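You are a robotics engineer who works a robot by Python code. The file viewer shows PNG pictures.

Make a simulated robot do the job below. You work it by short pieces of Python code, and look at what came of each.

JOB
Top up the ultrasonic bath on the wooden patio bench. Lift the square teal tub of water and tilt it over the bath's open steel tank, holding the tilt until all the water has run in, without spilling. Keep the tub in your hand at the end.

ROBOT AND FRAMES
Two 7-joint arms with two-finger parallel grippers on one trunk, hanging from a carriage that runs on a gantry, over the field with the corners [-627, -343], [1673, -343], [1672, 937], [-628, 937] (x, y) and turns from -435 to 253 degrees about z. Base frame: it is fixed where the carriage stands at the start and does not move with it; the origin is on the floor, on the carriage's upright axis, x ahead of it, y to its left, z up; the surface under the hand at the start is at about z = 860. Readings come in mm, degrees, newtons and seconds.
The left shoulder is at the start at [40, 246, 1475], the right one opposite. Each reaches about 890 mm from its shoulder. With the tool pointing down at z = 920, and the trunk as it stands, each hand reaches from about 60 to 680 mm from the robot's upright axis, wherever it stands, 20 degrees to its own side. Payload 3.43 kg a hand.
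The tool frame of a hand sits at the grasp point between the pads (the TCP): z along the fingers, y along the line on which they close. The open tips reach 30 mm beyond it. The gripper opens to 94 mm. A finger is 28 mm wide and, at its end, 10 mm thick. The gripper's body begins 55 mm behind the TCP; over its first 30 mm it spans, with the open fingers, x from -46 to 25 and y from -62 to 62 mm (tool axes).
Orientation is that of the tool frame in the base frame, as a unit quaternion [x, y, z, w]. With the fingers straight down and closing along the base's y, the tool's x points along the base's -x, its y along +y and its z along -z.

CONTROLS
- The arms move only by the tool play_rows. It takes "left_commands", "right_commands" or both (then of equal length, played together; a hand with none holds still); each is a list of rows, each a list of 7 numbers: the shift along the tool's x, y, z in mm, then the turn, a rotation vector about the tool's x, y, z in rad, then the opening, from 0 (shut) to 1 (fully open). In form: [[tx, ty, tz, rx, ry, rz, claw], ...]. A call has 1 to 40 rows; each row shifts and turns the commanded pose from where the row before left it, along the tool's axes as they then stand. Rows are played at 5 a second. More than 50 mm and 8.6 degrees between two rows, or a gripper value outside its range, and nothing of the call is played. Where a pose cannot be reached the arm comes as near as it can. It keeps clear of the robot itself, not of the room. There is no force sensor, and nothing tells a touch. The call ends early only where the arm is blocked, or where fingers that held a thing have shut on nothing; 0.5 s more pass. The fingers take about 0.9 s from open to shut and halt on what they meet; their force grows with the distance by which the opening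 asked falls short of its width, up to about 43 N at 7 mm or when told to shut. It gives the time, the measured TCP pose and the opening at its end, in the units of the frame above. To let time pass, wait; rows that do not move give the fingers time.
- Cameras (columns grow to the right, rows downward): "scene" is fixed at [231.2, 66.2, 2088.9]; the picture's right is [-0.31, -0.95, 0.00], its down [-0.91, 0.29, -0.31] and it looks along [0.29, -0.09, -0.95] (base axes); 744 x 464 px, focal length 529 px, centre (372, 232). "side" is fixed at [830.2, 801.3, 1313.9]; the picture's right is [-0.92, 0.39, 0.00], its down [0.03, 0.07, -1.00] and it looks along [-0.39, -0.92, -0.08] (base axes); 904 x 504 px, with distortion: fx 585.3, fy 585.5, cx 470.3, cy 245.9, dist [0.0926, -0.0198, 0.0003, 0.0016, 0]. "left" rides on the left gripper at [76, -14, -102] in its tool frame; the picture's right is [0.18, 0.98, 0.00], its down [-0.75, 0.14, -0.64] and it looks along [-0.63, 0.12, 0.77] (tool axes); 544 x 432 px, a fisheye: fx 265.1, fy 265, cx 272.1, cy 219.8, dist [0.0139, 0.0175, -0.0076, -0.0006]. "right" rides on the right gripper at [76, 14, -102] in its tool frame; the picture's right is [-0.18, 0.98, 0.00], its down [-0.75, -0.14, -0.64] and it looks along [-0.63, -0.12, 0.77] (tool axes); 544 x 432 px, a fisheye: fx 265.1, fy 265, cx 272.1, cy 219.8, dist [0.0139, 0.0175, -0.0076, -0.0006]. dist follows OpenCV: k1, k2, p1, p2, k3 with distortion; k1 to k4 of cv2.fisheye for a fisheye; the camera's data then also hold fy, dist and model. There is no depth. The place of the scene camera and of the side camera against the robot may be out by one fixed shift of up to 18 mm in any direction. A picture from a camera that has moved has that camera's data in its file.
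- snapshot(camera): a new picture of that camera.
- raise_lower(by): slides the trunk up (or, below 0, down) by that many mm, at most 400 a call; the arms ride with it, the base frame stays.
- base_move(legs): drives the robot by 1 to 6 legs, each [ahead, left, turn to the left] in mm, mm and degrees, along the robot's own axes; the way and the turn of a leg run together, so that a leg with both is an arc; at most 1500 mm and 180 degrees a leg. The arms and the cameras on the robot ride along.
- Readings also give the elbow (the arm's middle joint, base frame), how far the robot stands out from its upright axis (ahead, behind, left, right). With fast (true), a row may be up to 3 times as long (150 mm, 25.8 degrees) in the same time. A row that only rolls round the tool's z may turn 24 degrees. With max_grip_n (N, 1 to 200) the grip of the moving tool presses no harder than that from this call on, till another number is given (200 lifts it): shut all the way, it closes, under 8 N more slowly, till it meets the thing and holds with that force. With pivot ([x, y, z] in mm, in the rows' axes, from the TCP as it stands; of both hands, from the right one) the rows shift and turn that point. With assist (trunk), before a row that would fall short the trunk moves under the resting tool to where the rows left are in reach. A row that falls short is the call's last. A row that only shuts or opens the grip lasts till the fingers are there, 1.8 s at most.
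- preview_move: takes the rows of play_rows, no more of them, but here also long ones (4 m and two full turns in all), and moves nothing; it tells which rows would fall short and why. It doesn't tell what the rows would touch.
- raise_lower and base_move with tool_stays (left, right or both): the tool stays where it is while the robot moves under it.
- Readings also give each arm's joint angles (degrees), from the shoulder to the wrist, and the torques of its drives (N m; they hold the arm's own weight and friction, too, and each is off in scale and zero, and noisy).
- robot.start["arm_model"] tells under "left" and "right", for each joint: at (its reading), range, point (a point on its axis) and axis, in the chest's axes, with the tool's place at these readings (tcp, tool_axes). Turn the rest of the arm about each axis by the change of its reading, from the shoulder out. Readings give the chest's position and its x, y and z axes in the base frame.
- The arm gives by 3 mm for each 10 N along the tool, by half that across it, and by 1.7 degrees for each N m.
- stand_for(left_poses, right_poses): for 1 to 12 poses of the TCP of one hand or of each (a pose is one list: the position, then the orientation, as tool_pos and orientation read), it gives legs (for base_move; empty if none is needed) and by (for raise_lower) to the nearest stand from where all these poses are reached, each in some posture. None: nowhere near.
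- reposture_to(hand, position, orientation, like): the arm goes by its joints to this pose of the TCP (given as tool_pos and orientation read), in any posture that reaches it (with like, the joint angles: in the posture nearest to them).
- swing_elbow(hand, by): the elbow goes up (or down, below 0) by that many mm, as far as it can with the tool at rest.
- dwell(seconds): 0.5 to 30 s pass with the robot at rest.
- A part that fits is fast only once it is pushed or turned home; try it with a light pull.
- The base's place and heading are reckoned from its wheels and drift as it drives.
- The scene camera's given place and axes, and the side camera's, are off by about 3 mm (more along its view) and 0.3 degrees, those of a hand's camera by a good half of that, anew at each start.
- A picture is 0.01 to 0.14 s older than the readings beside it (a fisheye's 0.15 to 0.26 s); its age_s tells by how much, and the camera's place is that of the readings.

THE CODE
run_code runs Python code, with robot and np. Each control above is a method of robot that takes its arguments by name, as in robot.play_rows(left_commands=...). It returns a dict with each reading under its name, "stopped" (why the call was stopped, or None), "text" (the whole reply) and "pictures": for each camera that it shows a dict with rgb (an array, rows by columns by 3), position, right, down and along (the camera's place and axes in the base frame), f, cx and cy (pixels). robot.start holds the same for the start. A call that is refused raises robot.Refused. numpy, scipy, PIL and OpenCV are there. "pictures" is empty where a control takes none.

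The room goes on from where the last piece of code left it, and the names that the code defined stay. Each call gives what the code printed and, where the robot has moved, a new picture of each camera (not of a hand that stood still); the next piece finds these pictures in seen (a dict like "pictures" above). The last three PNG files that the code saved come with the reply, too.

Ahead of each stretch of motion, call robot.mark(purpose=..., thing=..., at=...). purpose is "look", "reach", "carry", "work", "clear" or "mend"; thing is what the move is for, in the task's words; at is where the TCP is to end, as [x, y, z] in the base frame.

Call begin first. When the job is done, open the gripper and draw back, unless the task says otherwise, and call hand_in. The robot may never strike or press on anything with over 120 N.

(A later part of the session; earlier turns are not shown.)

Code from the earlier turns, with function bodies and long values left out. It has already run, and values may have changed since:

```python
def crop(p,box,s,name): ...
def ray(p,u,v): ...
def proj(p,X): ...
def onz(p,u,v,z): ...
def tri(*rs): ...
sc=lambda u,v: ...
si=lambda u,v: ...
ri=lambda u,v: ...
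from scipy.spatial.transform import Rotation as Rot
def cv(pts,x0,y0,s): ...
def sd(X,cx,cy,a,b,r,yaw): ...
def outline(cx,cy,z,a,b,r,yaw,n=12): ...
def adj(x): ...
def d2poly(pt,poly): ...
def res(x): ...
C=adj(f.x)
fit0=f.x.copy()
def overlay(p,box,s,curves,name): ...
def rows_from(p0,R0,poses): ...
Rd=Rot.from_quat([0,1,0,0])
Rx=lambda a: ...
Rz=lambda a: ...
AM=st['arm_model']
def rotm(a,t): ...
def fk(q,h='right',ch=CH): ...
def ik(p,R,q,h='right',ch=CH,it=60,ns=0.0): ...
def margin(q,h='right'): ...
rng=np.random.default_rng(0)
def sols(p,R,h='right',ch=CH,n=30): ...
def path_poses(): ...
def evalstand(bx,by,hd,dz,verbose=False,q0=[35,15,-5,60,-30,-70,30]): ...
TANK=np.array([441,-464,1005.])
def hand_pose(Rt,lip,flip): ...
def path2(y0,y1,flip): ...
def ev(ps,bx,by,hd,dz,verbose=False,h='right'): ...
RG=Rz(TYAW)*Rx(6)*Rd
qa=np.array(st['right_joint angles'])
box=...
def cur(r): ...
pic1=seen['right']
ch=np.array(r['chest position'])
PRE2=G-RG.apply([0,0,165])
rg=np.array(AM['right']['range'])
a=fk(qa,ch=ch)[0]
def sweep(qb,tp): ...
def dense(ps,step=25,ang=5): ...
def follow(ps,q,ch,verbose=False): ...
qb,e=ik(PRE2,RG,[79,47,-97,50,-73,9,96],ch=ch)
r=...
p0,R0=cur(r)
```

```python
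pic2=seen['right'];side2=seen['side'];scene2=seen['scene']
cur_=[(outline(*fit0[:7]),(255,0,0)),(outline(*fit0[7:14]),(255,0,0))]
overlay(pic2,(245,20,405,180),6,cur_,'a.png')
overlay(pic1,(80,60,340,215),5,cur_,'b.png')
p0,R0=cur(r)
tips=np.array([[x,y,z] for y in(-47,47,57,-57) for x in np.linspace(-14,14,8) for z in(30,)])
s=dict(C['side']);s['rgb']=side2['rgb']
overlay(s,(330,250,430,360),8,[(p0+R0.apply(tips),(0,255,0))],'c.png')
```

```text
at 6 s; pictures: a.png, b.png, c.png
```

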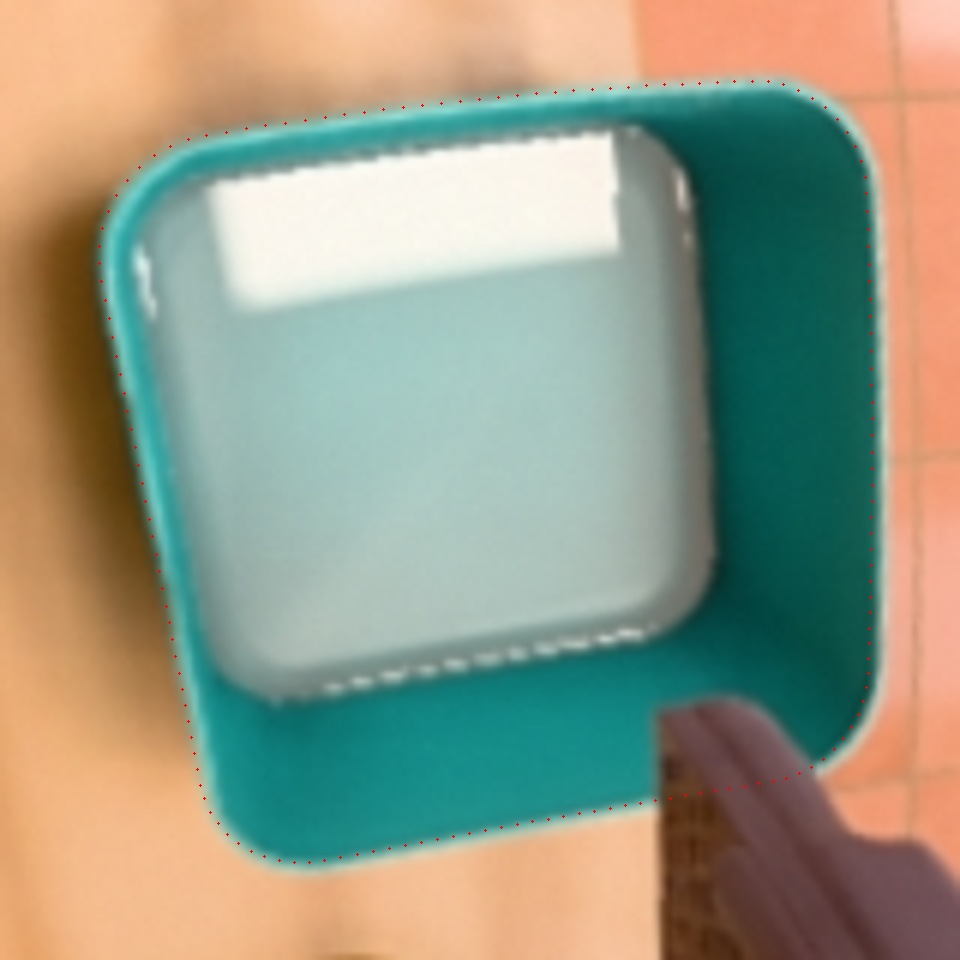

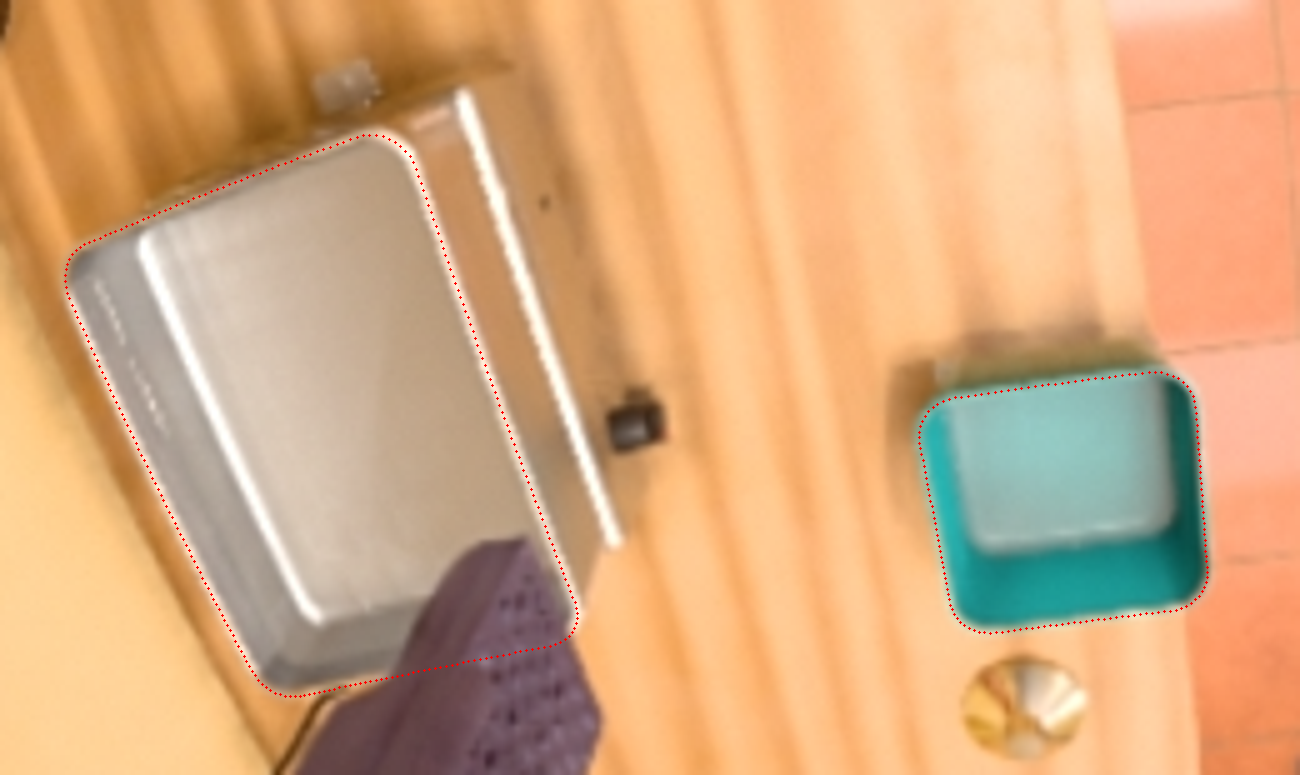

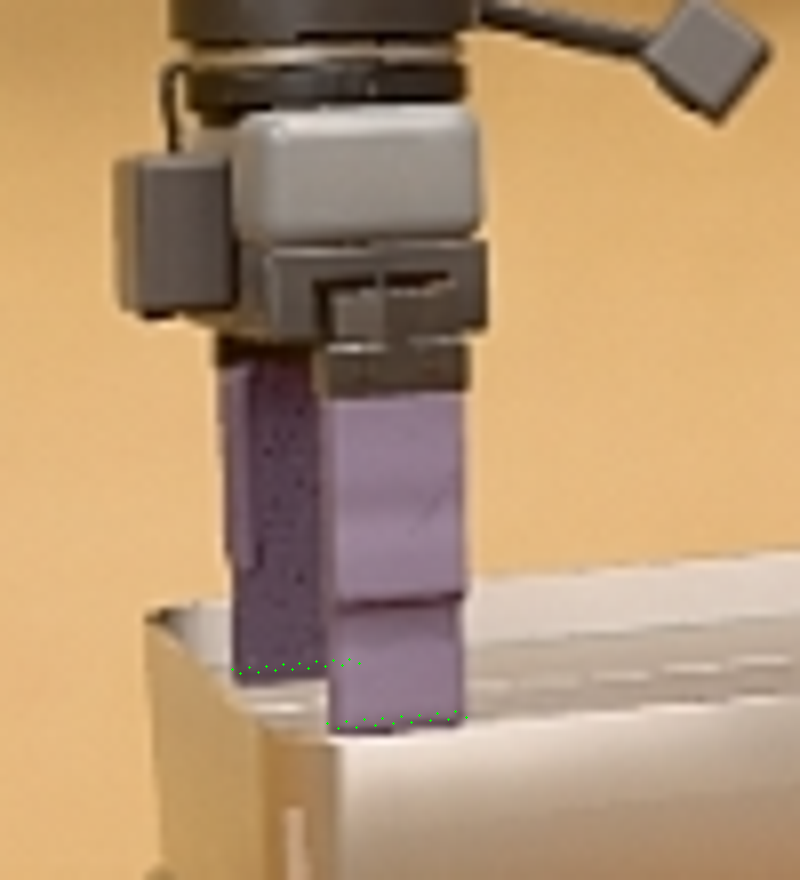

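```python
G=np.array([577.9,-220.7,916.]);RG=Rz(-1.2)*Rx(6)*Rd
def ease(n):
    t=np.arange(1,n+1)/n;return t*t*(3-2*t)
def interp(p,R,p2,R2,s):return p+(p2-p)*s,R*Rot.from_rotvec((R.inv()*R2).as_rotvec()*s)
p0,R0=cur(r)
ps=[(*interp(p0,R0,G,RG,s),max(.3,1-.14*(i+1))) for i,s in enumerate(ease(9))]
robot.mark(purpose="reach",thing="square teal tub of water",at=[float(v) for v in G])
r=robot.play_rows(right_commands=rows_from(p0,R0,ps));print(r['text'])
pic=robot.snapshot(camera='right')['pictures']['right']
p0,R0=cur(r)
mid=p0+R0.apply(np.array([[x,0,-11] for x in np.linspace(-45,45,31)]))
overlay(pic,(130,0,544,290),3,cur_[:1]+[(mid,(0,0,255))],'a.png')
crop(r['pictures']['side'],(320,350,450,495),7,'b.png')
```

```text
clock: 8.0
left_tool_pos: [555.6, 614.9, 1448.5]
left_orientation: [-0.001, 1.0, 0.0, 0.0]
left_gripper_width: 94.2
left_joint angles: [141.7, 31.7, -143.2, 75.9, -83.6, 45.1, 116.1]
left_joint torques: [19.14, -3.76, 6.86, -5.66, 0.08, 0.05, 0.15]
left_elbow: [259.1, 648.3, 1696.4]
right_tool_pos: [578.2, -219.2, 916.0]
right_orientation: [0.015, 0.998, 0.056, -0.002]
right_gripper_width: 28.1
right_joint angles: [63.1, 23.2, -127.4, 14.0, -44.6, 40.4, 106.4]
right_joint torques: [14.48, 3.63, 1.0, -7.17, -0.1, 0.03, -0.08]
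right_elbow: [335.7, -115.6, 1312.3]
right joints allow a turn about the tool's z of: [60.0, -300.0]
trunk travel left (down, up): [-628.0, 153.0]
robot x, y, heading: [18.8, 241.1, -0.1]
stands out: [609.0, 94.0, 490.0, 533.0]
chest position: [15.2, 239.3, 1474.5]
chest axes: [[1.0, 0.0016, 0.0], [-0.0016, 1.0, 0.0], [0.0, 0.0, 1.0]]
Traceback (most recent call last):
  File "code17", line 14, in <module>
    crop(r['pictures']['side'],(320,350,450,495),7,'b.png')
         ~~~~~~~~~~~~~^^^^^^^^
KeyError: 'side'
at 8 s; pictures: scene, right, side, a.png
```

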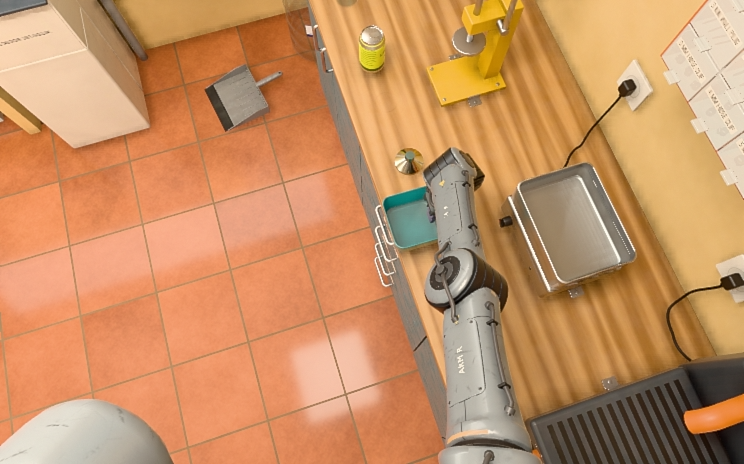

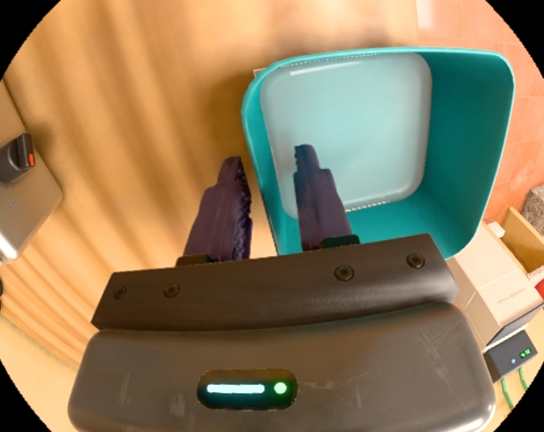

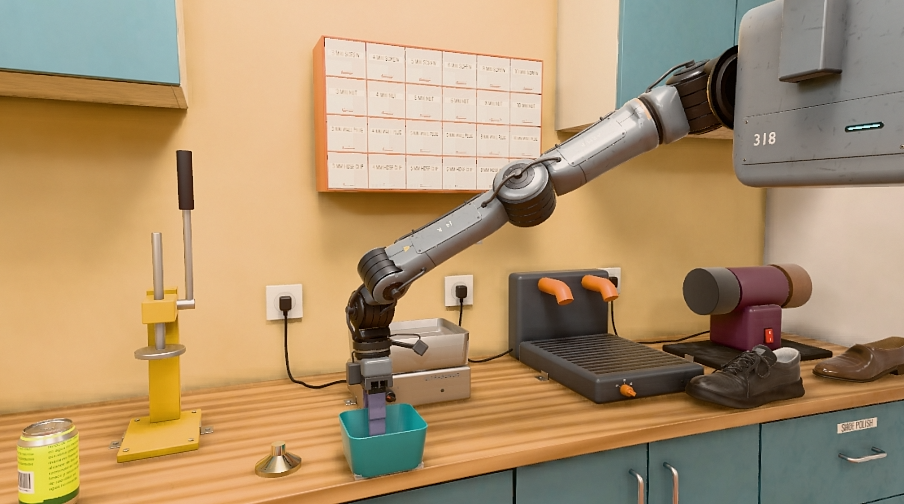

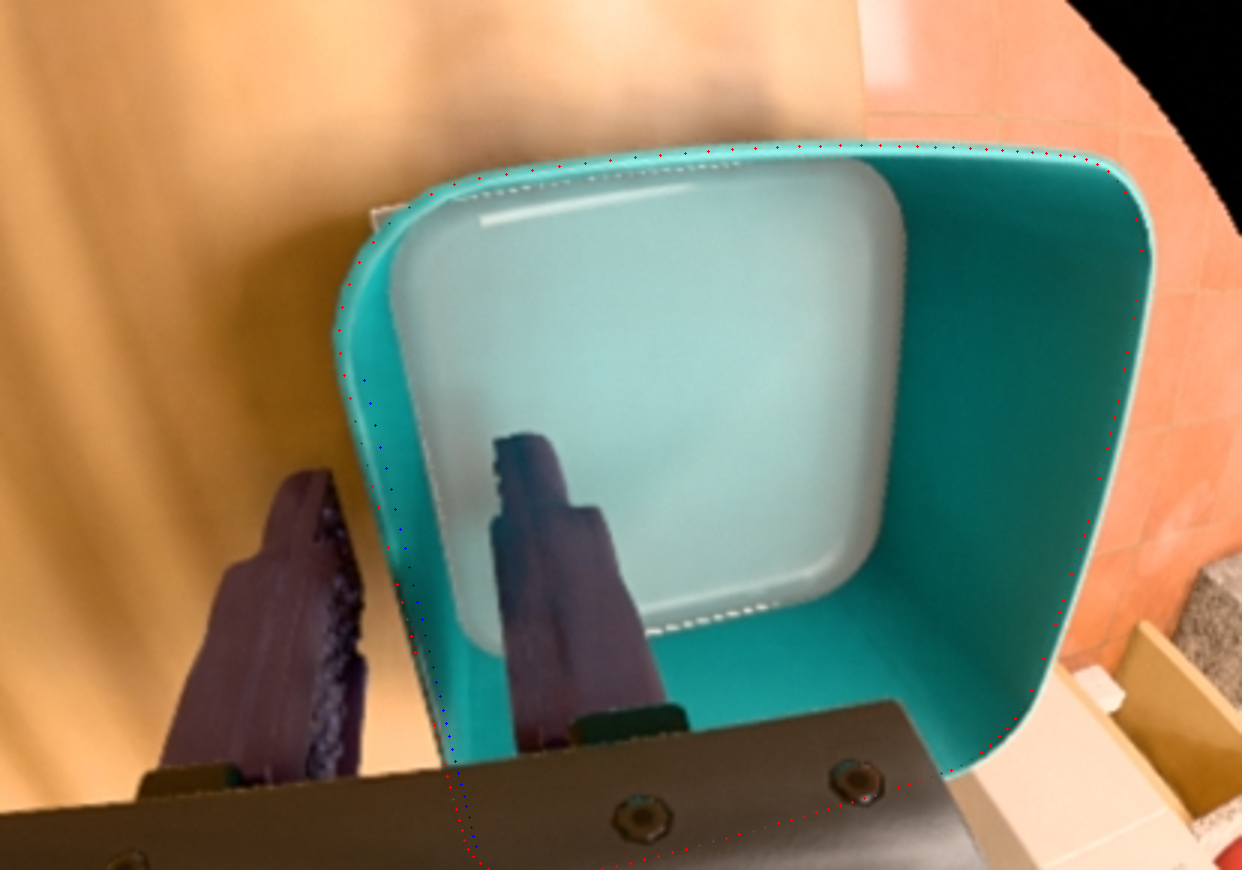

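```python
r=robot.play_rows(right_commands=[[0,-1.5,0,0,0,0,.15],[0,0,0,0,0,0,0]]);print(r['text'])
pic3=robot.snapshot(camera='right')['pictures']['right']
overlay(pic3,(130,0,544,290),3,cur_[:1],'a.png')
s=dict(C['side']);s['rgb']=robot.snapshot(camera='side')['pictures']['side']['rgb']
overlay(s,(320,350,450,495),7,cur_[:1],'b.png')
```

```text
clock: 8.8
left_tool_pos: [555.5, 614.8, 1448.4]
left_orientation: [-0.001, 1.0, 0.0, 0.0]
left_gripper_width: 94.2
left_joint angles: [141.7, 31.8, -143.2, 76.0, -83.6, 45.0, 116.2]
left_joint torques: [19.43, -4.35, 7.02, -5.82, 0.02, 0.06, 0.14]
left_elbow: [259.1, 648.3, 1696.4]
right_tool_pos: [578.3, -221.9, 914.9]
right_orientation: [0.014, 0.998, 0.055, -0.001]
right_gripper_width: 6.9
right_joint angles: [63.6, 23.9, -129.1, 15.7, -42.8, 40.8, 108.5]
right_joint torques: [14.57, 3.11, 0.47, -7.14, 0.05, 0.17, -0.07]
right_elbow: [332.8, -120.6, 1315.6]
right joints allow a turn about the tool's z of: [60.0, -300.0]
trunk travel left (down, up): [-628.0, 153.0]
robot x, y, heading: [18.8, 241.1, -0.1]
stands out: [611.0, 94.0, 491.0, 536.0]
chest position: [15.3, 240.5, 1475.5]
chest axes: [[1.0, 0.0016, 0.0], [-0.0016, 1.0, -0.0001], [0.0, 0.0001, 1.0]]
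at 9 s; pictures: scene, right, side, a.png, b.png
```

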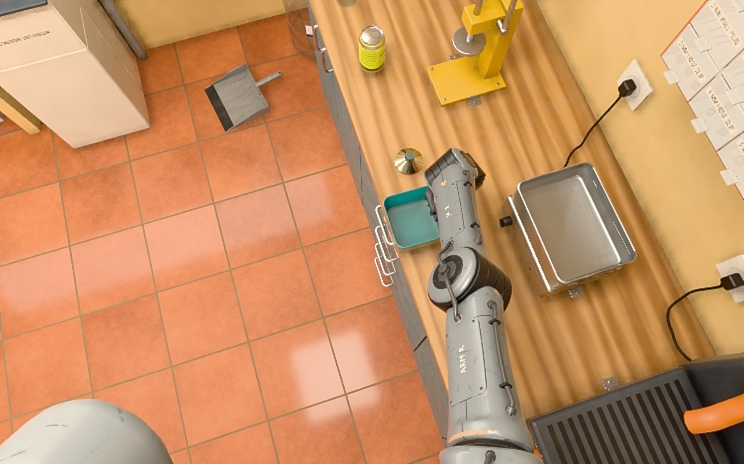

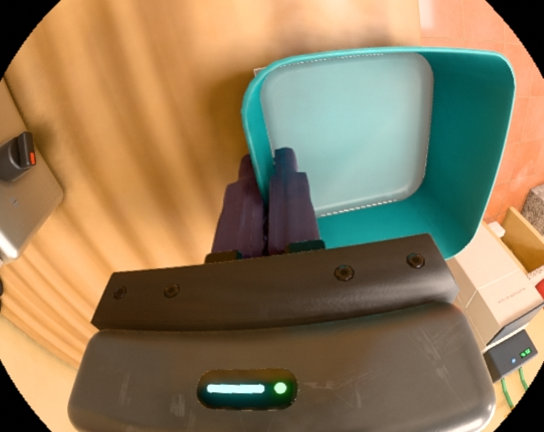

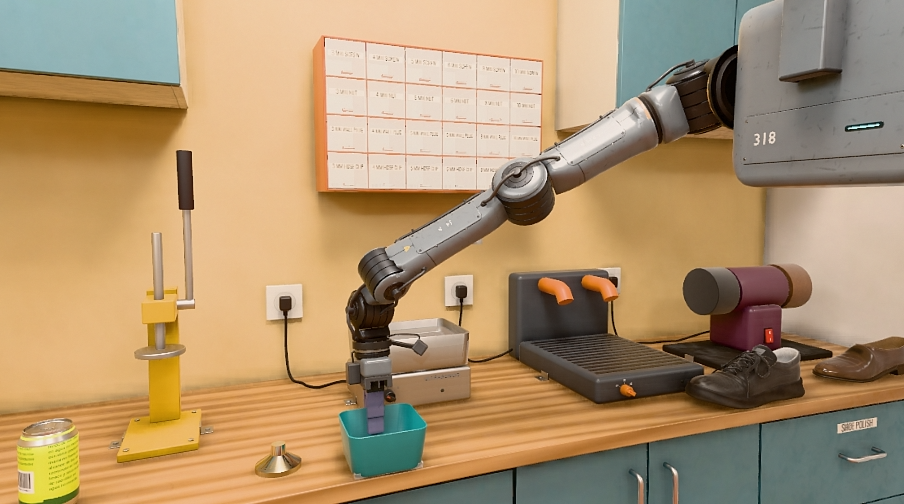

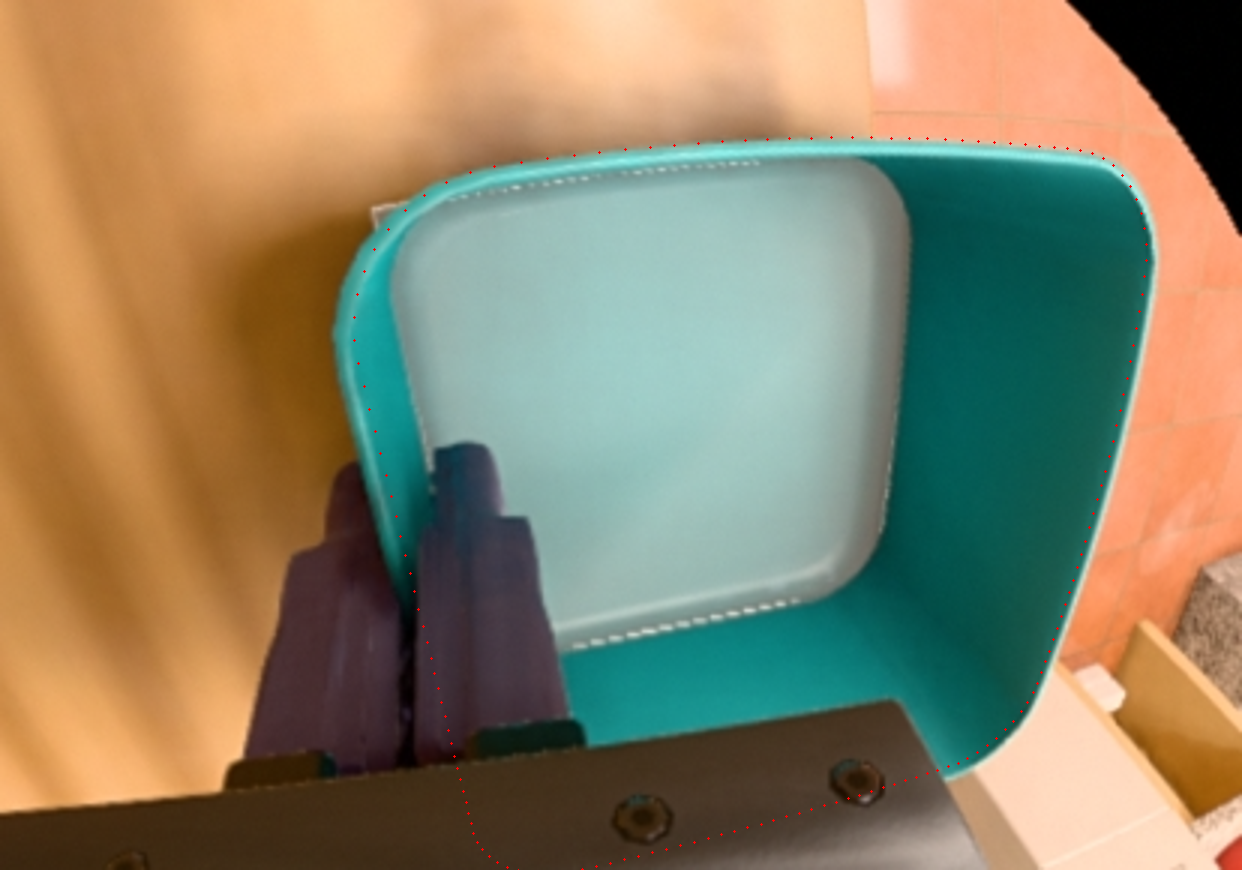

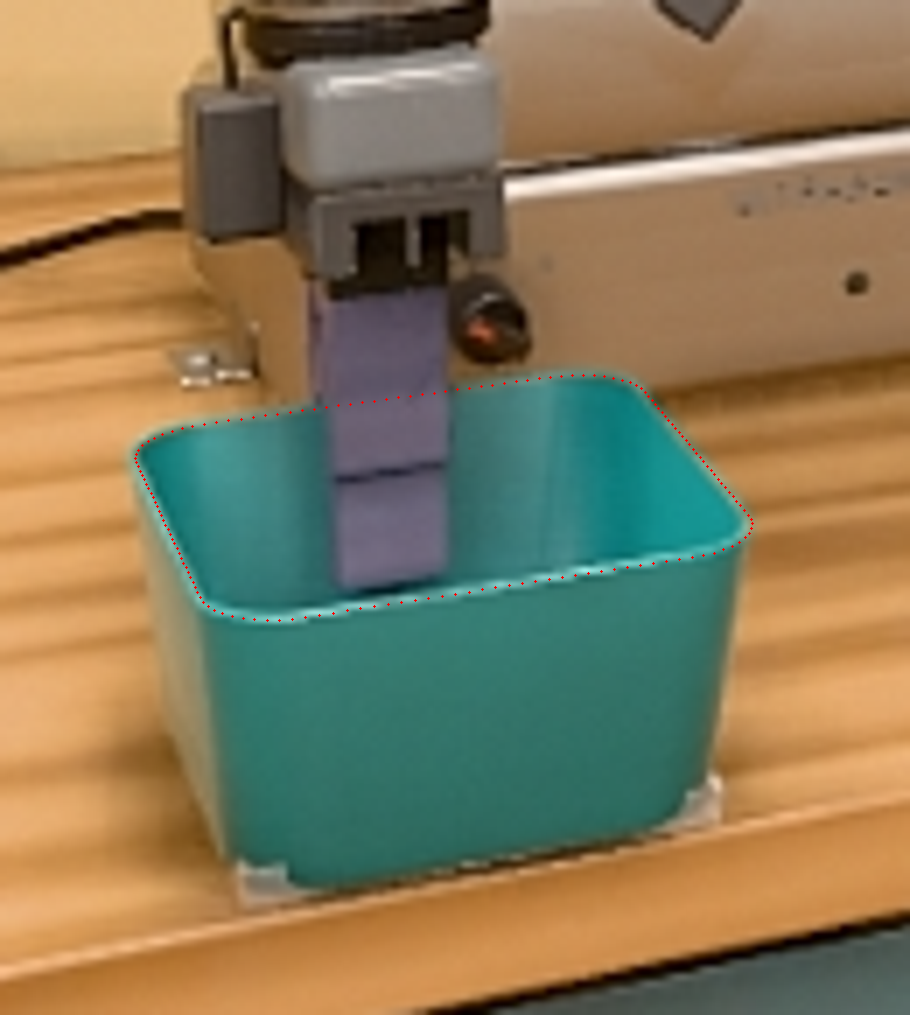

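```python
p0,R0=cur(r)
Rt0=Rz(-1.5);lip0=np.array([579.5,-160.3,926])+Rt0.apply([0,64.5,0])
tcp_in_tub=Rt0.inv().apply(p0-lip0);R_in_tub=Rt0.inv()*R0
def hp(lip,Rt):return lip+Rt.apply(tcp_in_tub),Rt*R_in_tub
def tubpose(p,R):
    Rt=R*R_in_tub.inv();return p-Rt.apply(tcp_in_tub),Rt
rim_t=outline(0,-64.5,0,64.9,64.5,20,0);bot_t=outline(0,-64.5,-70,57,57,3,0)
tgt=p0+[-8,-18,100]
robot.mark(purpose="carry",thing="square teal tub of water",at=[float(v) for v in tgt])
ps=[(p0+np.array([-8*s*s,-18*s*s,100*s]),R0,0) for s in ease(8)]
r=robot.play_rows(right_commands=rows_from(p0,R0,ps));print(r['text'])
def show(r,sbox=(300,270,500,495),k=5):
    l,Rt=tubpose(*cur(r));cs=[(l+Rt.apply(rim_t),(255,0,0)),(outline(*fit0[7:14]),(0,0,255))]
    print('lip',l.round(1),'tub zxy',Rt.as_euler('ZXY',degrees=True).round(1))
    overlay(robot.snapshot(camera='right')['pictures']['right'],(130,0,544,320),3,cs,'a.png')
    s=dict(C['side']);s['rgb']=robot.snapshot(camera='side')['pictures']['side']['rgb']
    overlay(s,sbox,k,cs,'b.png')
show(r)
```

```text
clock: 11.0
left_tool_pos: [555.4, 614.9, 1448.5]
left_orientation: [-0.001, 1.0, 0.0, 0.0]
left_gripper_width: 94.2
left_joint angles: [141.7, 31.7, -143.2, 76.0, -83.6, 45.1, 116.2]
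left_joint torques: [19.18, -4.45, 6.89, -5.87, 0.04, 0.03, 0.13]
left_elbow: [259.1, 648.3, 1696.4]
right_tool_pos: [569.1, -239.5, 1016.0]
right_orientation: [0.014, 0.998, 0.054, -0.001]
right_gripper_width: 6.9
right_joint angles: [75.7, 43.9, -106.9, 45.7, -62.5, 16.7, 97.8]
right_joint torques: [14.1, 2.23, 6.18, -3.46, 0.0, 0.15, -0.09]
right_elbow: [310.2, -216.4, 1398.5]
right joints allow a turn about the tool's z of: [90.0, -290.0]
trunk travel left (down, up): [-628.0, 153.0]
robot x, y, heading: [18.8, 241.1, -0.1]
stands out: [600.0, 94.0, 491.0, 548.0]
chest position: [15.2, 240.6, 1475.5]
chest axes: [[1.0, 0.0016, -0.0001], [-0.0016, 1.0, 0.0], [0.0001, 0.0, 1.0]]
lip [ 572.  -113.4 1026.8] tub zxy [-1.5 -0.1 -0. ]
at 11 s; pictures: scene, right, side, a.png, b.png
```

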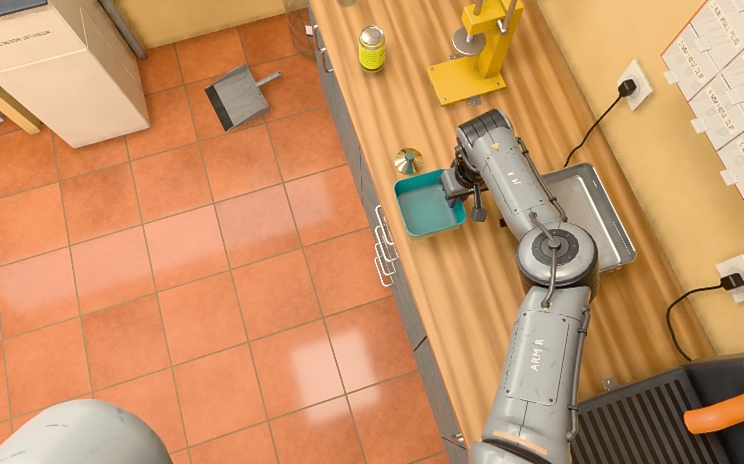

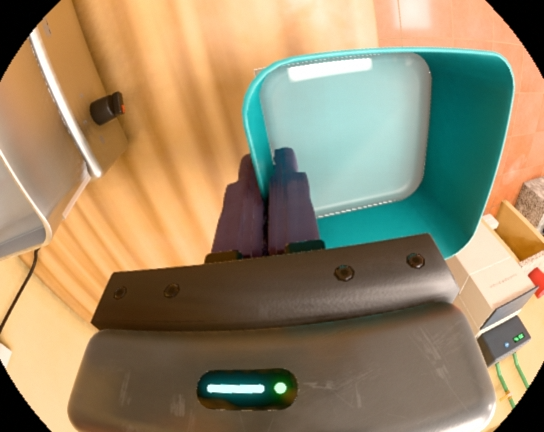

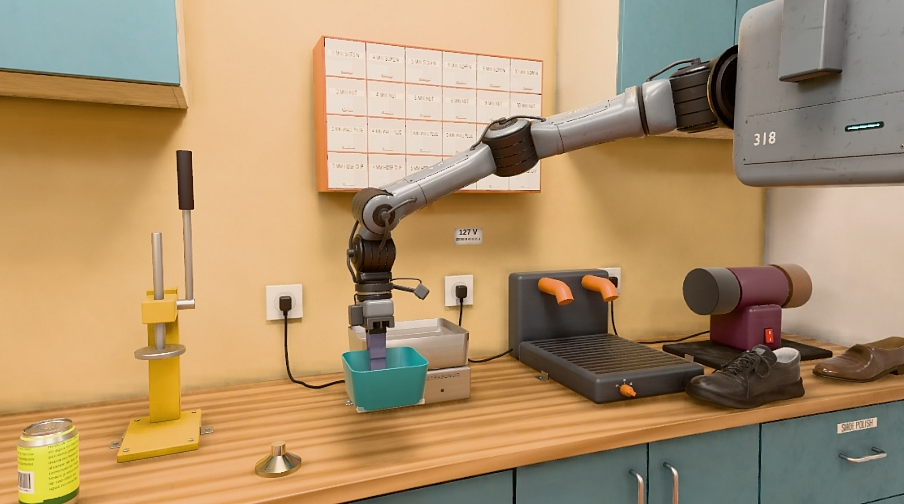

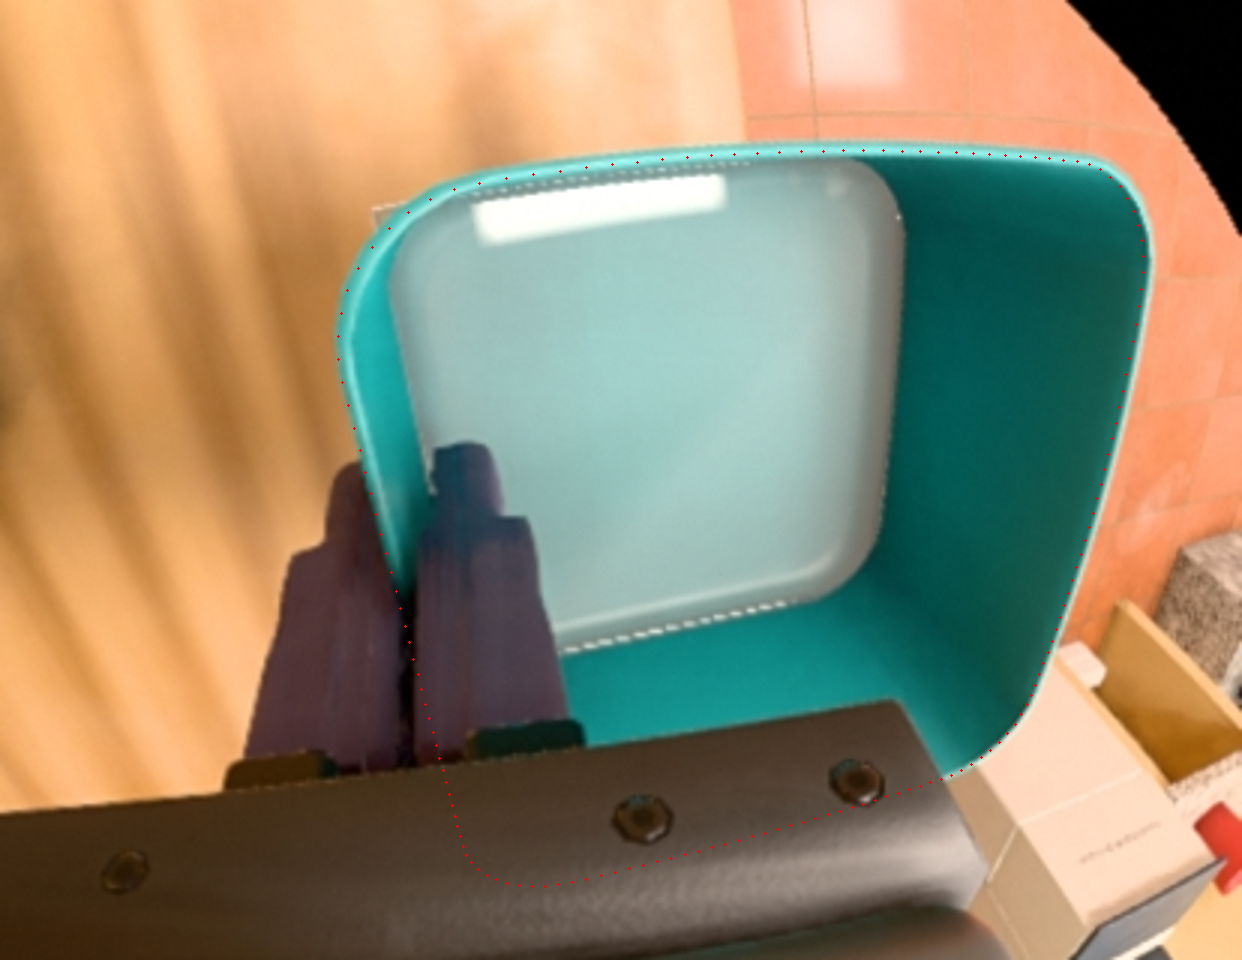

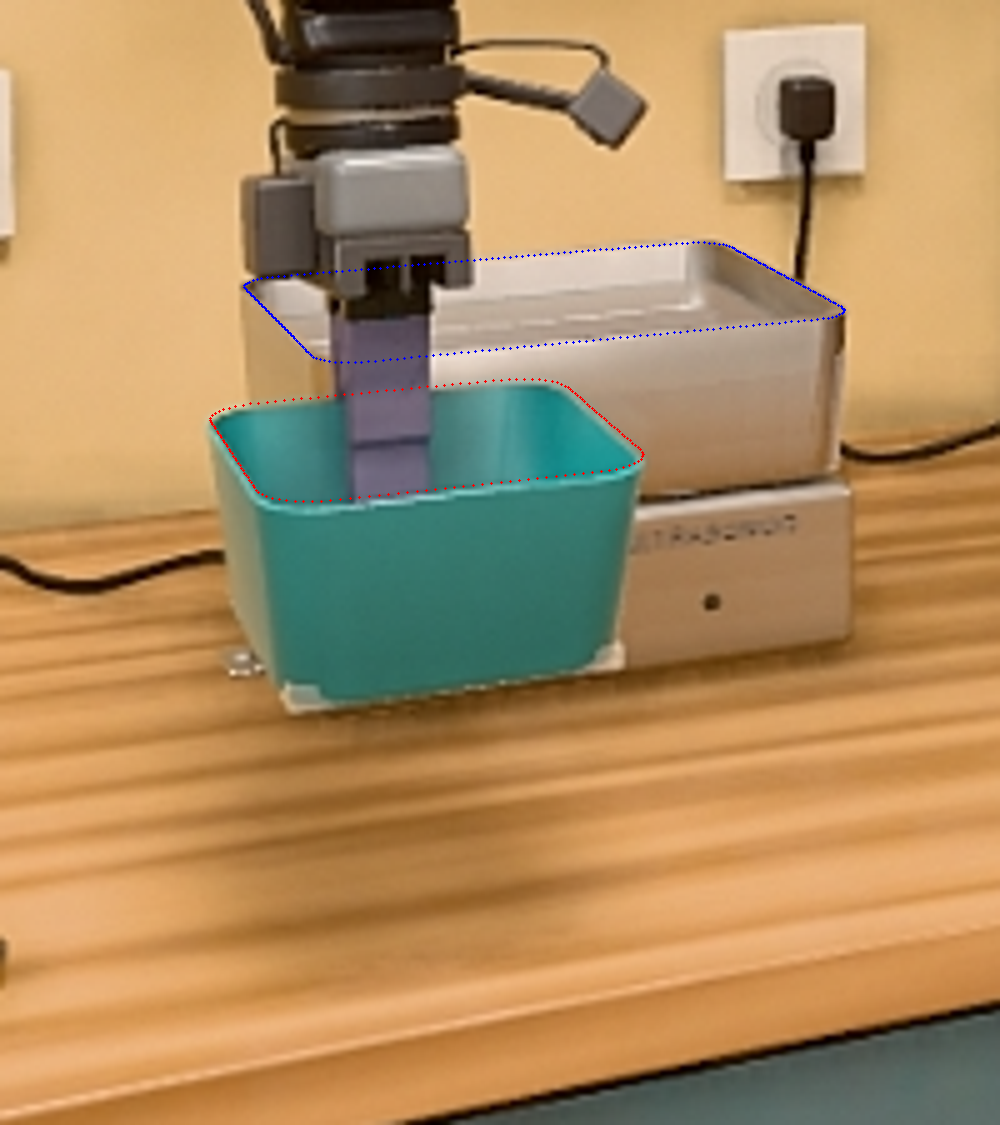

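```python
from scipy.interpolate import PchipInterpolator as PC
l0,Rt=tubpose(*cur(r))
def plan(y1,thmax=106):
    d=Rz(y1).apply([0,1,0])
    th=[30,45,60,80,95,110];off=[-4,-10,-12,-10,-6,-4];zl=[1088,1075,1061,1045,1038,1038]
    def pour(t):
        l=TANK+d*PC(th,off)(t);l[2]=PC(th,zl)(t);return l,Rz(y1)*Rx(-t)
    l1=pour(30)[0]
    def carry(s):
        l=l0+(l1-l0)*PC([0,.2,.6,1],[0,.13,.64,1])(s);l[2]=PC([0,.15,.3,.55,1],[l0[2],1078,1103,1105,l1[2]])(s)
        return l,Rz(-1.5+(y1+1.5)*PC([0,.2,.6,1],[0,.13,.62,1])(s))*Rx(-PC([0,.3,.6,.8,1],[.1,.3,6,17,30])(s))
    return carry,pour
p0,R0=cur(r)
for y1 in(50,55,60,65,70):
    carry,pour=plan(y1)
    L=[carry(s) for s in np.linspace(0,1,19)[1:]]+[pour(t) for t in np.linspace(30,110,21)[1:]]
    print(y1,robot.preview_move(right_commands=rows_from(p0,R0,[(*hp(*q),0) for q in L]))['text'])
carry,pour=plan(60)
L=[carry(s) for s in np.linspace(0,1,11)]+[pour(t) for t in np.linspace(30,110,9)[1:]]
q=np.array(r['right_joint angles'])
for l,Rt in L:
    X=l+Rt.apply(np.r_[rim_t,bot_t]);s_=np.array([sd(x,fit0[7],fit0[8],*fit0[10:14]) for x in X])
    clr=np.hypot(np.maximum(s_,0),np.maximum(X[:,2]-1006,0)).min()
    lipm=max(sd(x,fit0[7],fit0[8],*fit0[10:14]) for x in l+Rt.apply([[52,0,0],[-52,0,0]]))
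    p,R=hp(l,Rt);q,e=ik(p,R,q,ch=ch,it=14,ns=.1);pts=fk(q,ch=ch)[2]
    print(l.round(0),Rt.as_euler('ZXY',degrees=True).round(0),'clr',round(clr),'lip in',round(-lipm),q.round(0),round(e,3),pts[3].round(0),pts[4].round(0),pts[5].round(0))
```

```text
50 every row is in reach
55 every row is in reach
60 every row is in reach
65 every row is in reach
70 every row is in reach
[ 572. -113. 1027.] [-2. -0.  0.] clr 136 lip in -273 [  76.   44. -106.   46.  -63.   16.   98.] 0.0 [ 309. -221. 1401.] [ 567. -247. 1282.] [ 569. -260. 1205.]
[ 565. -133. 1065.] [ 2. -0.  0.] clr 119 lip in -255 [  81.   46. -108.   47.  -67.   18.   93.] 0.0 [ 306. -231. 1423.] [ 570. -263. 1319.] [ 571. -279. 1243.]
[ 555. -159. 1089.] [ 6. -0.  0.] clr 90 lip in -231 [  84.   46. -113.   43.  -69.   22.   85.] 0.0 [ 310. -230. 1436.] [ 574. -283. 1343.] [ 573. -305. 1268.]
[ 542. -197. 1103.] [13. -0.  0.] clr 55 lip in -197 [  85.   41. -121.   31.  -69.   32.   73.] 0.0 [ 325. -211. 1436.] [ 580. -304. 1351.] [ 575. -339. 1282.]
[ 524. -245. 1104.] [21. -1.  0.] clr 31 lip in -152 [  85.   36. -144.   22.  -57.   53.   72.] 0.0 [ 335. -194. 1423.] [ 575. -320. 1337.] [ 576. -379. 1285.]
[ 506. -296. 1105.] [29. -3.  0.] clr 32 lip in -106 [  81.   36. -147.   14.  -43.   65.   73.] 0.244 [ 333. -191. 1406.] [ 567. -338. 1337.] [ 584. -400. 1292.]
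[ 490. -339. 1105.] [37. -6.  0.] clr 30 lip in -68 [  79.   37. -147.    9.  -31.   69.   75.] 0.36 [ 325. -199. 1394.] [ 549. -365. 1338.] [ 578. -427. 1301.]
[ 477. -375. 1103.] [ 43. -11.   0.] clr 29 lip in -36 [  80.   39. -147.   10.  -34.   63.   63.] 0.284 [ 320. -208. 1399.] [ 540. -380. 1344.] [ 563. -444. 1306.]
[ 465. -409. 1099.] [ 49. -17.   0.] clr 28 lip in -6 [  84.   44. -145.   16.  -45.   47.   42.] 0.001 [ 308. -228. 1420.] [ 525. -402. 1357.] [ 533. -466. 1312.]
[ 454. -439. 1094.] [ 55. -23.   0.] clr 27 lip in 21 [  86.   53. -124.   25.  -52.   26.   23.] 0.0 [ 279. -261. 1443.] [ 499. -430. 1379.] [ 508. -476. 1316.]
[ 444. -466. 1088.] [ 60. -30.   0.] clr 25 lip in 42 [  87.   64. -112.   40.  -49.   13.   15.] 0.0 [ 226. -301. 1454.] [ 457. -452. 1383.] [ 478. -484. 1315.]
[ 448. -468. 1079.] [ 60. -40.  -0.] clr 25 lip in 40 [  86.   76. -106.   59.  -39.   -0.   17.] 0.0 [ 163. -330. 1457.] [ 410. -445. 1375.] [ 448. -467. 1310.]
[ 450. -469. 1070.] [ 60. -50.   0.] clr 25 lip in 39 [  81.   85. -104.   73.  -27.   -9.   18.] 0.0 [ 115. -342. 1457.] [ 365. -432. 1356.] [ 415. -448. 1297.]
[ 451. -470. 1061.] [ 60. -60.   0.] clr 26 lip in 38 [  76.   90. -104.   82.  -11.  -16.   17.] 0.0 [  81. -346. 1460.] [ 323. -418. 1327.] [ 382. -429. 1277.]
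[ 451. -470. 1052.] [ 60. -70.  -0.] clr 29 lip in 38 [  69.   93. -107.   88.    8.  -22.   14.] 0.0 [  63. -347. 1462.] [ 283. -403. 1290.] [ 350. -410. 1251.]
[ 450. -469. 1045.] [ 60. -80.   0.] clr 34 lip in 39 [  62.   93. -111.   90.   30.  -26.   10.] 0.0 [  62. -347. 1458.] [ 247. -390. 1246.] [ 321. -393. 1221.]
[ 447. -468. 1039.] [ 60. -90.   0.] clr 33 lip in 40 [  53.   89. -114.   89.   53.  -30.    4.] 0.0 [  77. -345. 1442.] [ 216. -378. 1197.] [ 294. -378. 1186.]
[ 445. -467. 1038.] [-120.  -80. -180.] clr 32 lip in 41 [  44.   82. -114.   83.   74.  -33.   -1.] 0.0 [  97. -339. 1412.] [ 194. -370. 1147.] [ 272. -365. 1152.]
[ 444. -466. 1038.] [-120.  -70. -180.] clr 32 lip in 42 [  26.   75. -101.   75.   84.  -32.   -7.] 0.13 [ 102. -327. 1366.] [ 180. -361. 1094.] [ 257. -357. 1108.]
at 11 s; pictures: scene, side
```

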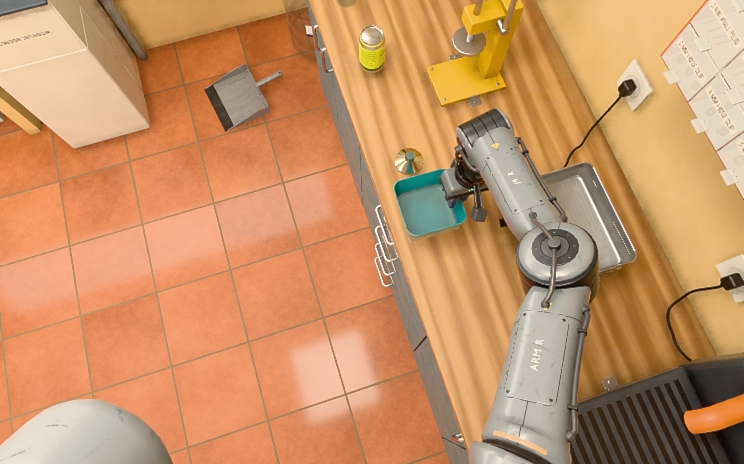

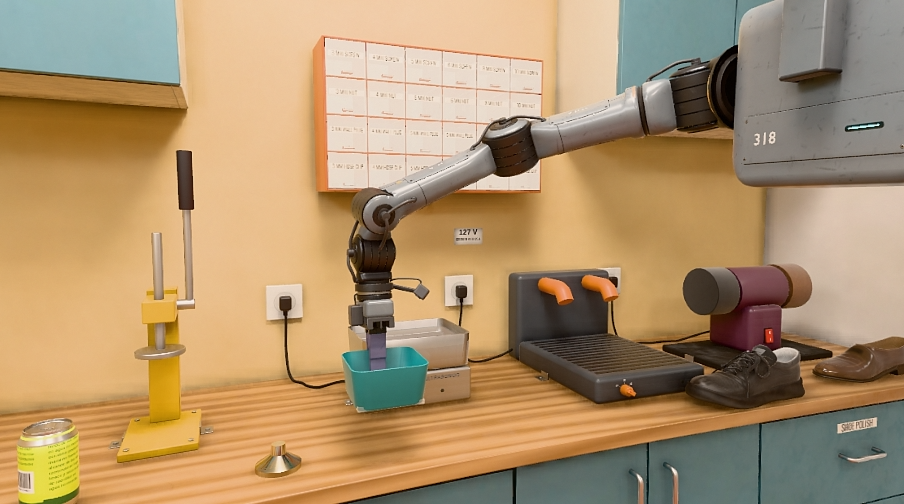

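```python
print('nozzle tip',tri(ray(C['side'],565,301),ray(C['scene'],688,422)))
print('machine base corner',onz(C['scene'],528,420,900),onz(C['scene'],690,366,900))
def plan(y1):
    d=Rz(y1).apply([0,1,0])
    th=[22,35,48,60,80,95,110];off=[62,30,0,-10,-10,-8,-8];zl=[1095,1084,1072,1060,1044,1040,1042]
    dy=PC([22,35,48,110],[18,8,0,0])
    def pour(t):
        l=TANK+d*PC(th,off)(t);l[1]+=dy(t);l[2]=PC(th,zl)(t);return l,Rz(y1)*Rx(-t)
    l1=pour(22)[0]
    def carry(s):
        l=l0+(l1-l0)*PC([0,.2,.6,1],[0,.13,.62,1])(s);l[0]=l0[0]+(l1[0]-l0[0])*PC([0,.2,.6,.9,1],[0,.18,.78,.99,1])(s)
        l[2]=PC([0,.17,.35,.6,1],[l0[2],1078,1103,1105,l1[2]])(s)
        return l,Rz(-1.5+(y1+1.5)*PC([0,.2,.6,1],[0,.14,.66,1])(s))*Rx(-PC([0,.3,.6,.8,1],[.1,.2,2.5,10,22])(s))
    return carry,pour
for y1 in(55,60,65):
    carry,pour=plan(y1)
    L=[carry(s) for s in np.linspace(0,1,19)[1:]]+[pour(t) for t in np.linspace(22,110,21)[1:]]
    print(y1,robot.preview_move(right_commands=rows_from(p0,R0,[(*hp(*q),0) for q in L]))['text'])
carry,pour=plan(60)
L=[carry(s) for s in np.linspace(0,1,11)]+[pour(t) for t in (30,35,40,45,50,60,70,80,90,100,105)]
q=np.array(r['right_joint angles'])
for l,Rt in L:
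    X=l+Rt.apply(np.r_[rim_t,bot_t]);s_=np.array([sd(x,fit0[7],fit0[8],*fit0[10:14]) for x in X])
    clr=np.hypot(np.maximum(s_,0),np.maximum(X[:,2]-1006,0)).min()
    lipm=max(sd(x,fit0[7],fit0[8],*fit0[10:14]) for x in l+Rt.apply([[52,0,0],[-52,0,0]]))
    p,R=hp(l,Rt);q,e=ik(p,R,q,ch=ch,it=14,ns=.1);pts=fk(q,ch=ch)[2]
    print(l.round(0),round(np.degrees(np.arccos(Rt.as_matrix()[2,2]))),'clr',round(clr),'in',round(-lipm),p.round(0),q.round(0),round(e,3),pts[4].round(0),pts[5].round(0))
```

```text
nozzle tip (array([  11.9, -480.4, 1038.5]), [1.3, 1.3])
machine base corner [  88.642 -236.19   900.   ] [  82.189 -611.382  900.   ]
55 every row is in reach
60 every row is in reach
65 every row is in reach
[ 572. -113. 1027.] 0 clr 136 in -273 [ 569. -239. 1016.] [  76.   44. -106.   46.  -63.   16.   98.] 0.0 [ 567. -247. 1282.] [ 569. -260. 1205.]
[ 557. -130. 1061.] 0 clr 122 in -256 [ 562. -256. 1050.] [  80.   48. -108.   50.  -66.   16.   94.] 0.0 [ 562. -263. 1316.] [ 564. -277. 1239.]
[ 539. -153. 1084.] 0 clr 96 in -234 [ 555. -278. 1073.] [  84.   50. -110.   51.  -68.   18.   87.] 0.0 [ 557. -282. 1338.] [ 558. -298. 1262.]
[ 513. -184. 1100.] 0 clr 65 in -206 [ 544. -306. 1089.] [  87.   51. -114.   50.  -70.   21.   77.] 0.0 [ 551. -305. 1354.] [ 550. -325. 1278.]
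[ 482. -223. 1104.] 1 clr 35 in -173 [ 531. -339. 1094.] [  88.   52. -118.   46.  -70.   25.   65.] 0.0 [ 543. -331. 1356.] [ 539. -356. 1283.]
[ 451. -264. 1105.] 1 clr 31 in -139 [ 518. -371. 1096.] [  89.   52. -123.   42.  -69.   27.   53.] 0.0 [ 534. -354. 1357.] [ 527. -385. 1286.]
[ 428. -300. 1105.] 2 clr 31 in -108 [ 508. -398. 1099.] [  89.   53. -126.   39.  -68.   29.   43.] 0.0 [ 525. -373. 1359.] [ 516. -408. 1289.]
[ 411. -332. 1104.] 5 clr 29 in -81 [ 501. -421. 1105.] [  90.   56. -125.   42.  -66.   26.   36.] 0.0 [ 510. -390. 1366.] [ 503. -422. 1295.]
[ 397. -362. 1102.] 10 clr 29 in -54 [ 495. -441. 1113.] [  92.   62. -122.   48.  -64.   19.   30.] 0.0 [ 486. -405. 1376.] [ 486. -433. 1303.]
[ 389. -389. 1099.] 15 clr 28 in -29 [ 492. -459. 1122.] [  94.   67. -119.   53.  -61.   12.   25.] 0.0 [ 461. -418. 1384.] [ 468. -442. 1309.]
[ 387. -415. 1095.] 22 clr 27 in -5 [ 492. -475. 1132.] [  94.   73. -115.   59.  -57.    7.   20.] 0.0 [ 432. -429. 1389.] [ 448. -449. 1315.]
[ 405. -431. 1088.] 30 clr 25 in 11 [ 504. -488. 1142.] [  92.   77. -111.   64.  -50.    1.   20.] 0.0 [ 412. -433. 1387.] [ 438. -450. 1316.]
[ 415. -441. 1084.] 35 clr 25 in 20 [ 510. -495. 1147.] [  89.   80. -108.   67.  -45.   -2.   19.] 0.0 [ 399. -433. 1383.] [ 432. -449. 1314.]
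[ 426. -451. 1080.] 40 clr 25 in 31 [ 516. -503. 1152.] [  86.   82. -106.   69.  -40.   -5.   19.] 0.0 [ 387. -434. 1376.] [ 425. -450. 1310.]
[ 437. -461. 1075.] 45 clr 25 in 40 [ 521. -509. 1156.] [  83.   84. -104.   71.  -34.   -7.   18.] 0.0 [ 374. -434. 1367.] [ 418. -449. 1304.]
[ 443. -465. 1070.] 50 clr 25 in 43 [ 521. -510. 1159.] [  80.   86. -103.   75.  -27.  -10.   18.] 0.0 [ 358. -429. 1356.] [ 408. -443. 1297.]
[ 450. -469. 1060.] 60 clr 25 in 39 [ 513. -505. 1164.] [  74.   90. -104.   82.  -11.  -16.   17.] 0.0 [ 321. -417. 1326.] [ 381. -428. 1276.]
[ 450. -469. 1051.] 70 clr 28 in 39 [ 496. -495. 1165.] [  68.   93. -106.   88.    9.  -22.   14.] 0.0 [ 281. -403. 1288.] [ 349. -410. 1250.]
[ 450. -469. 1044.] 80 clr 33 in 39 [ 478. -485. 1166.] [  61.   93. -110.   90.   30.  -26.   10.] 0.0 [ 247. -390. 1245.] [ 321. -393. 1220.]
[ 448. -468. 1041.] 90 clr 35 in 40 [ 458. -473. 1167.] [  53.   89. -113.   89.   52.  -30.    4.] 0.0 [ 218. -379. 1198.] [ 295. -378. 1188.]
[ 448. -468. 1040.] 100 clr 34 in 40 [ 439. -462. 1166.] [  44.   83. -113.   83.   73.  -33.   -1.] 0.0 [ 197. -371. 1149.] [ 275. -367. 1154.]
[ 448. -468. 1041.] 105 clr 35 in 40 [ 429. -457. 1165.] [  36.   79. -109.   79.   82.  -33.   -4.] 0.0 [ 190. -367. 1124.] [ 267. -362. 1137.]
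at 11 s; pictures: scene, side
```

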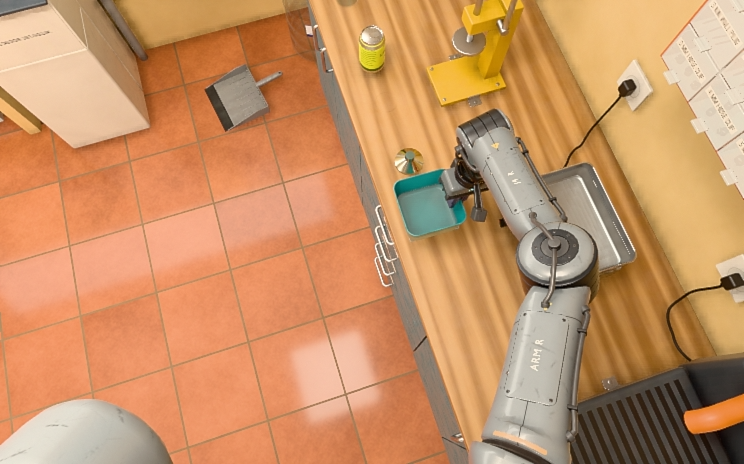

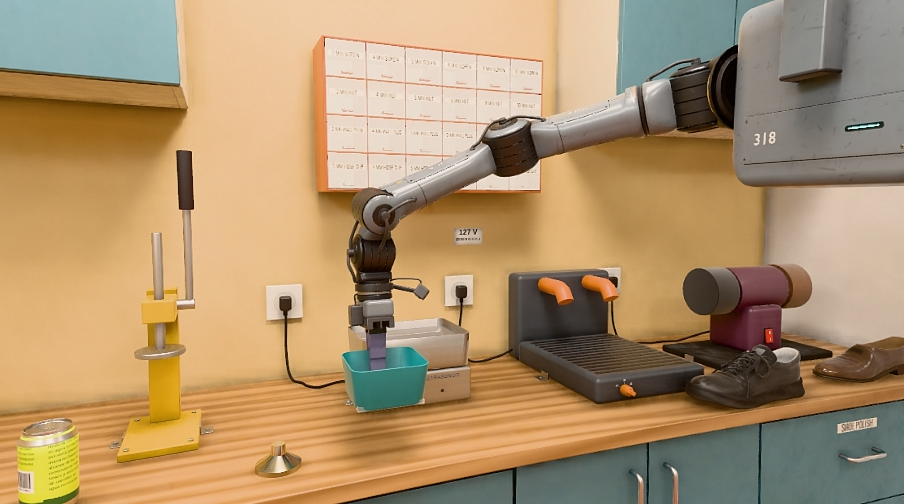

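```python
L=[carry(s) for s in np.linspace(0,1,201)]+[pour(t) for t in np.linspace(22,42,61)[1:]]
H=[hp(*q) for q in L]
ds=[0]+[np.hypot(np.linalg.norm(b[0]-a[0]),4*np.degrees((a[1].inv()*b[1]).magnitude())) for a,b in zip(H[:-1],H[1:])]
S=np.cumsum(ds);n=26
v=np.minimum(1,np.minimum(np.arange(1,n+1)/5,np.arange(n,0,-1)/8));u=np.cumsum(v)/v.sum()
ps=[]
for x in u:
    k=np.interp(x*S[-1],S,np.arange(len(S)));i=min(int(k),len(S)-2);ps.append((*interp(*H[i],*H[i+1],k-i),0))
rows=rows_from(p0,R0,ps)
robot.mark(purpose="carry",thing="square teal tub of water, over the bath's tank",at=[float(v) for v in ps[-1][0]])
r=robot.play_rows(right_commands=rows);print(r['text'])
show(r,(320,200,520,410),5)
```

```text
clock: 16.4
left_tool_pos: [555.4, 614.9, 1448.5]
left_orientation: [-0.001, 1.0, 0.0, 0.0]
left_gripper_width: 94.2
left_joint angles: [141.7, 31.7, -143.2, 76.0, -83.6, 45.1, 116.2]
left_joint torques: [19.4, -4.4, 6.82, -5.73, 0.07, 0.08, 0.15]
left_elbow: [259.1, 648.3, 1696.4]
right_tool_pos: [521.0, -507.2, 1152.3]
right_orientation: [-0.476, 0.823, -0.267, 0.155]
right_gripper_width: 6.9
right_joint angles: [96.2, 81.7, -119.3, 69.1, -34.6, -3.5, 20.7]
right_joint torques: [7.71, -1.52, 10.53, -2.99, 1.72, -0.27, -0.11]
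right_elbow: [132.2, -335.6, 1468.4]
right joints allow a turn about the tool's z of: [150.0, -190.0]
trunk travel left (down, up): [-628.0, 153.0]
robot x, y, heading: [18.8, 241.1, -0.1]
stands out: [592.0, 94.0, 491.0, 801.0]
chest position: [15.2, 240.7, 1475.5]
chest axes: [[1.0, 0.0016, -0.0002], [-0.0016, 1.0, 0.0001], [0.0002, -0.0001, 1.0]]
lip [ 433.4 -457.5 1075.7] tub zxy [ 60.2 -42.3  -0.2]
at 17 s; pictures: scene, right, side, a.png, b.png
```

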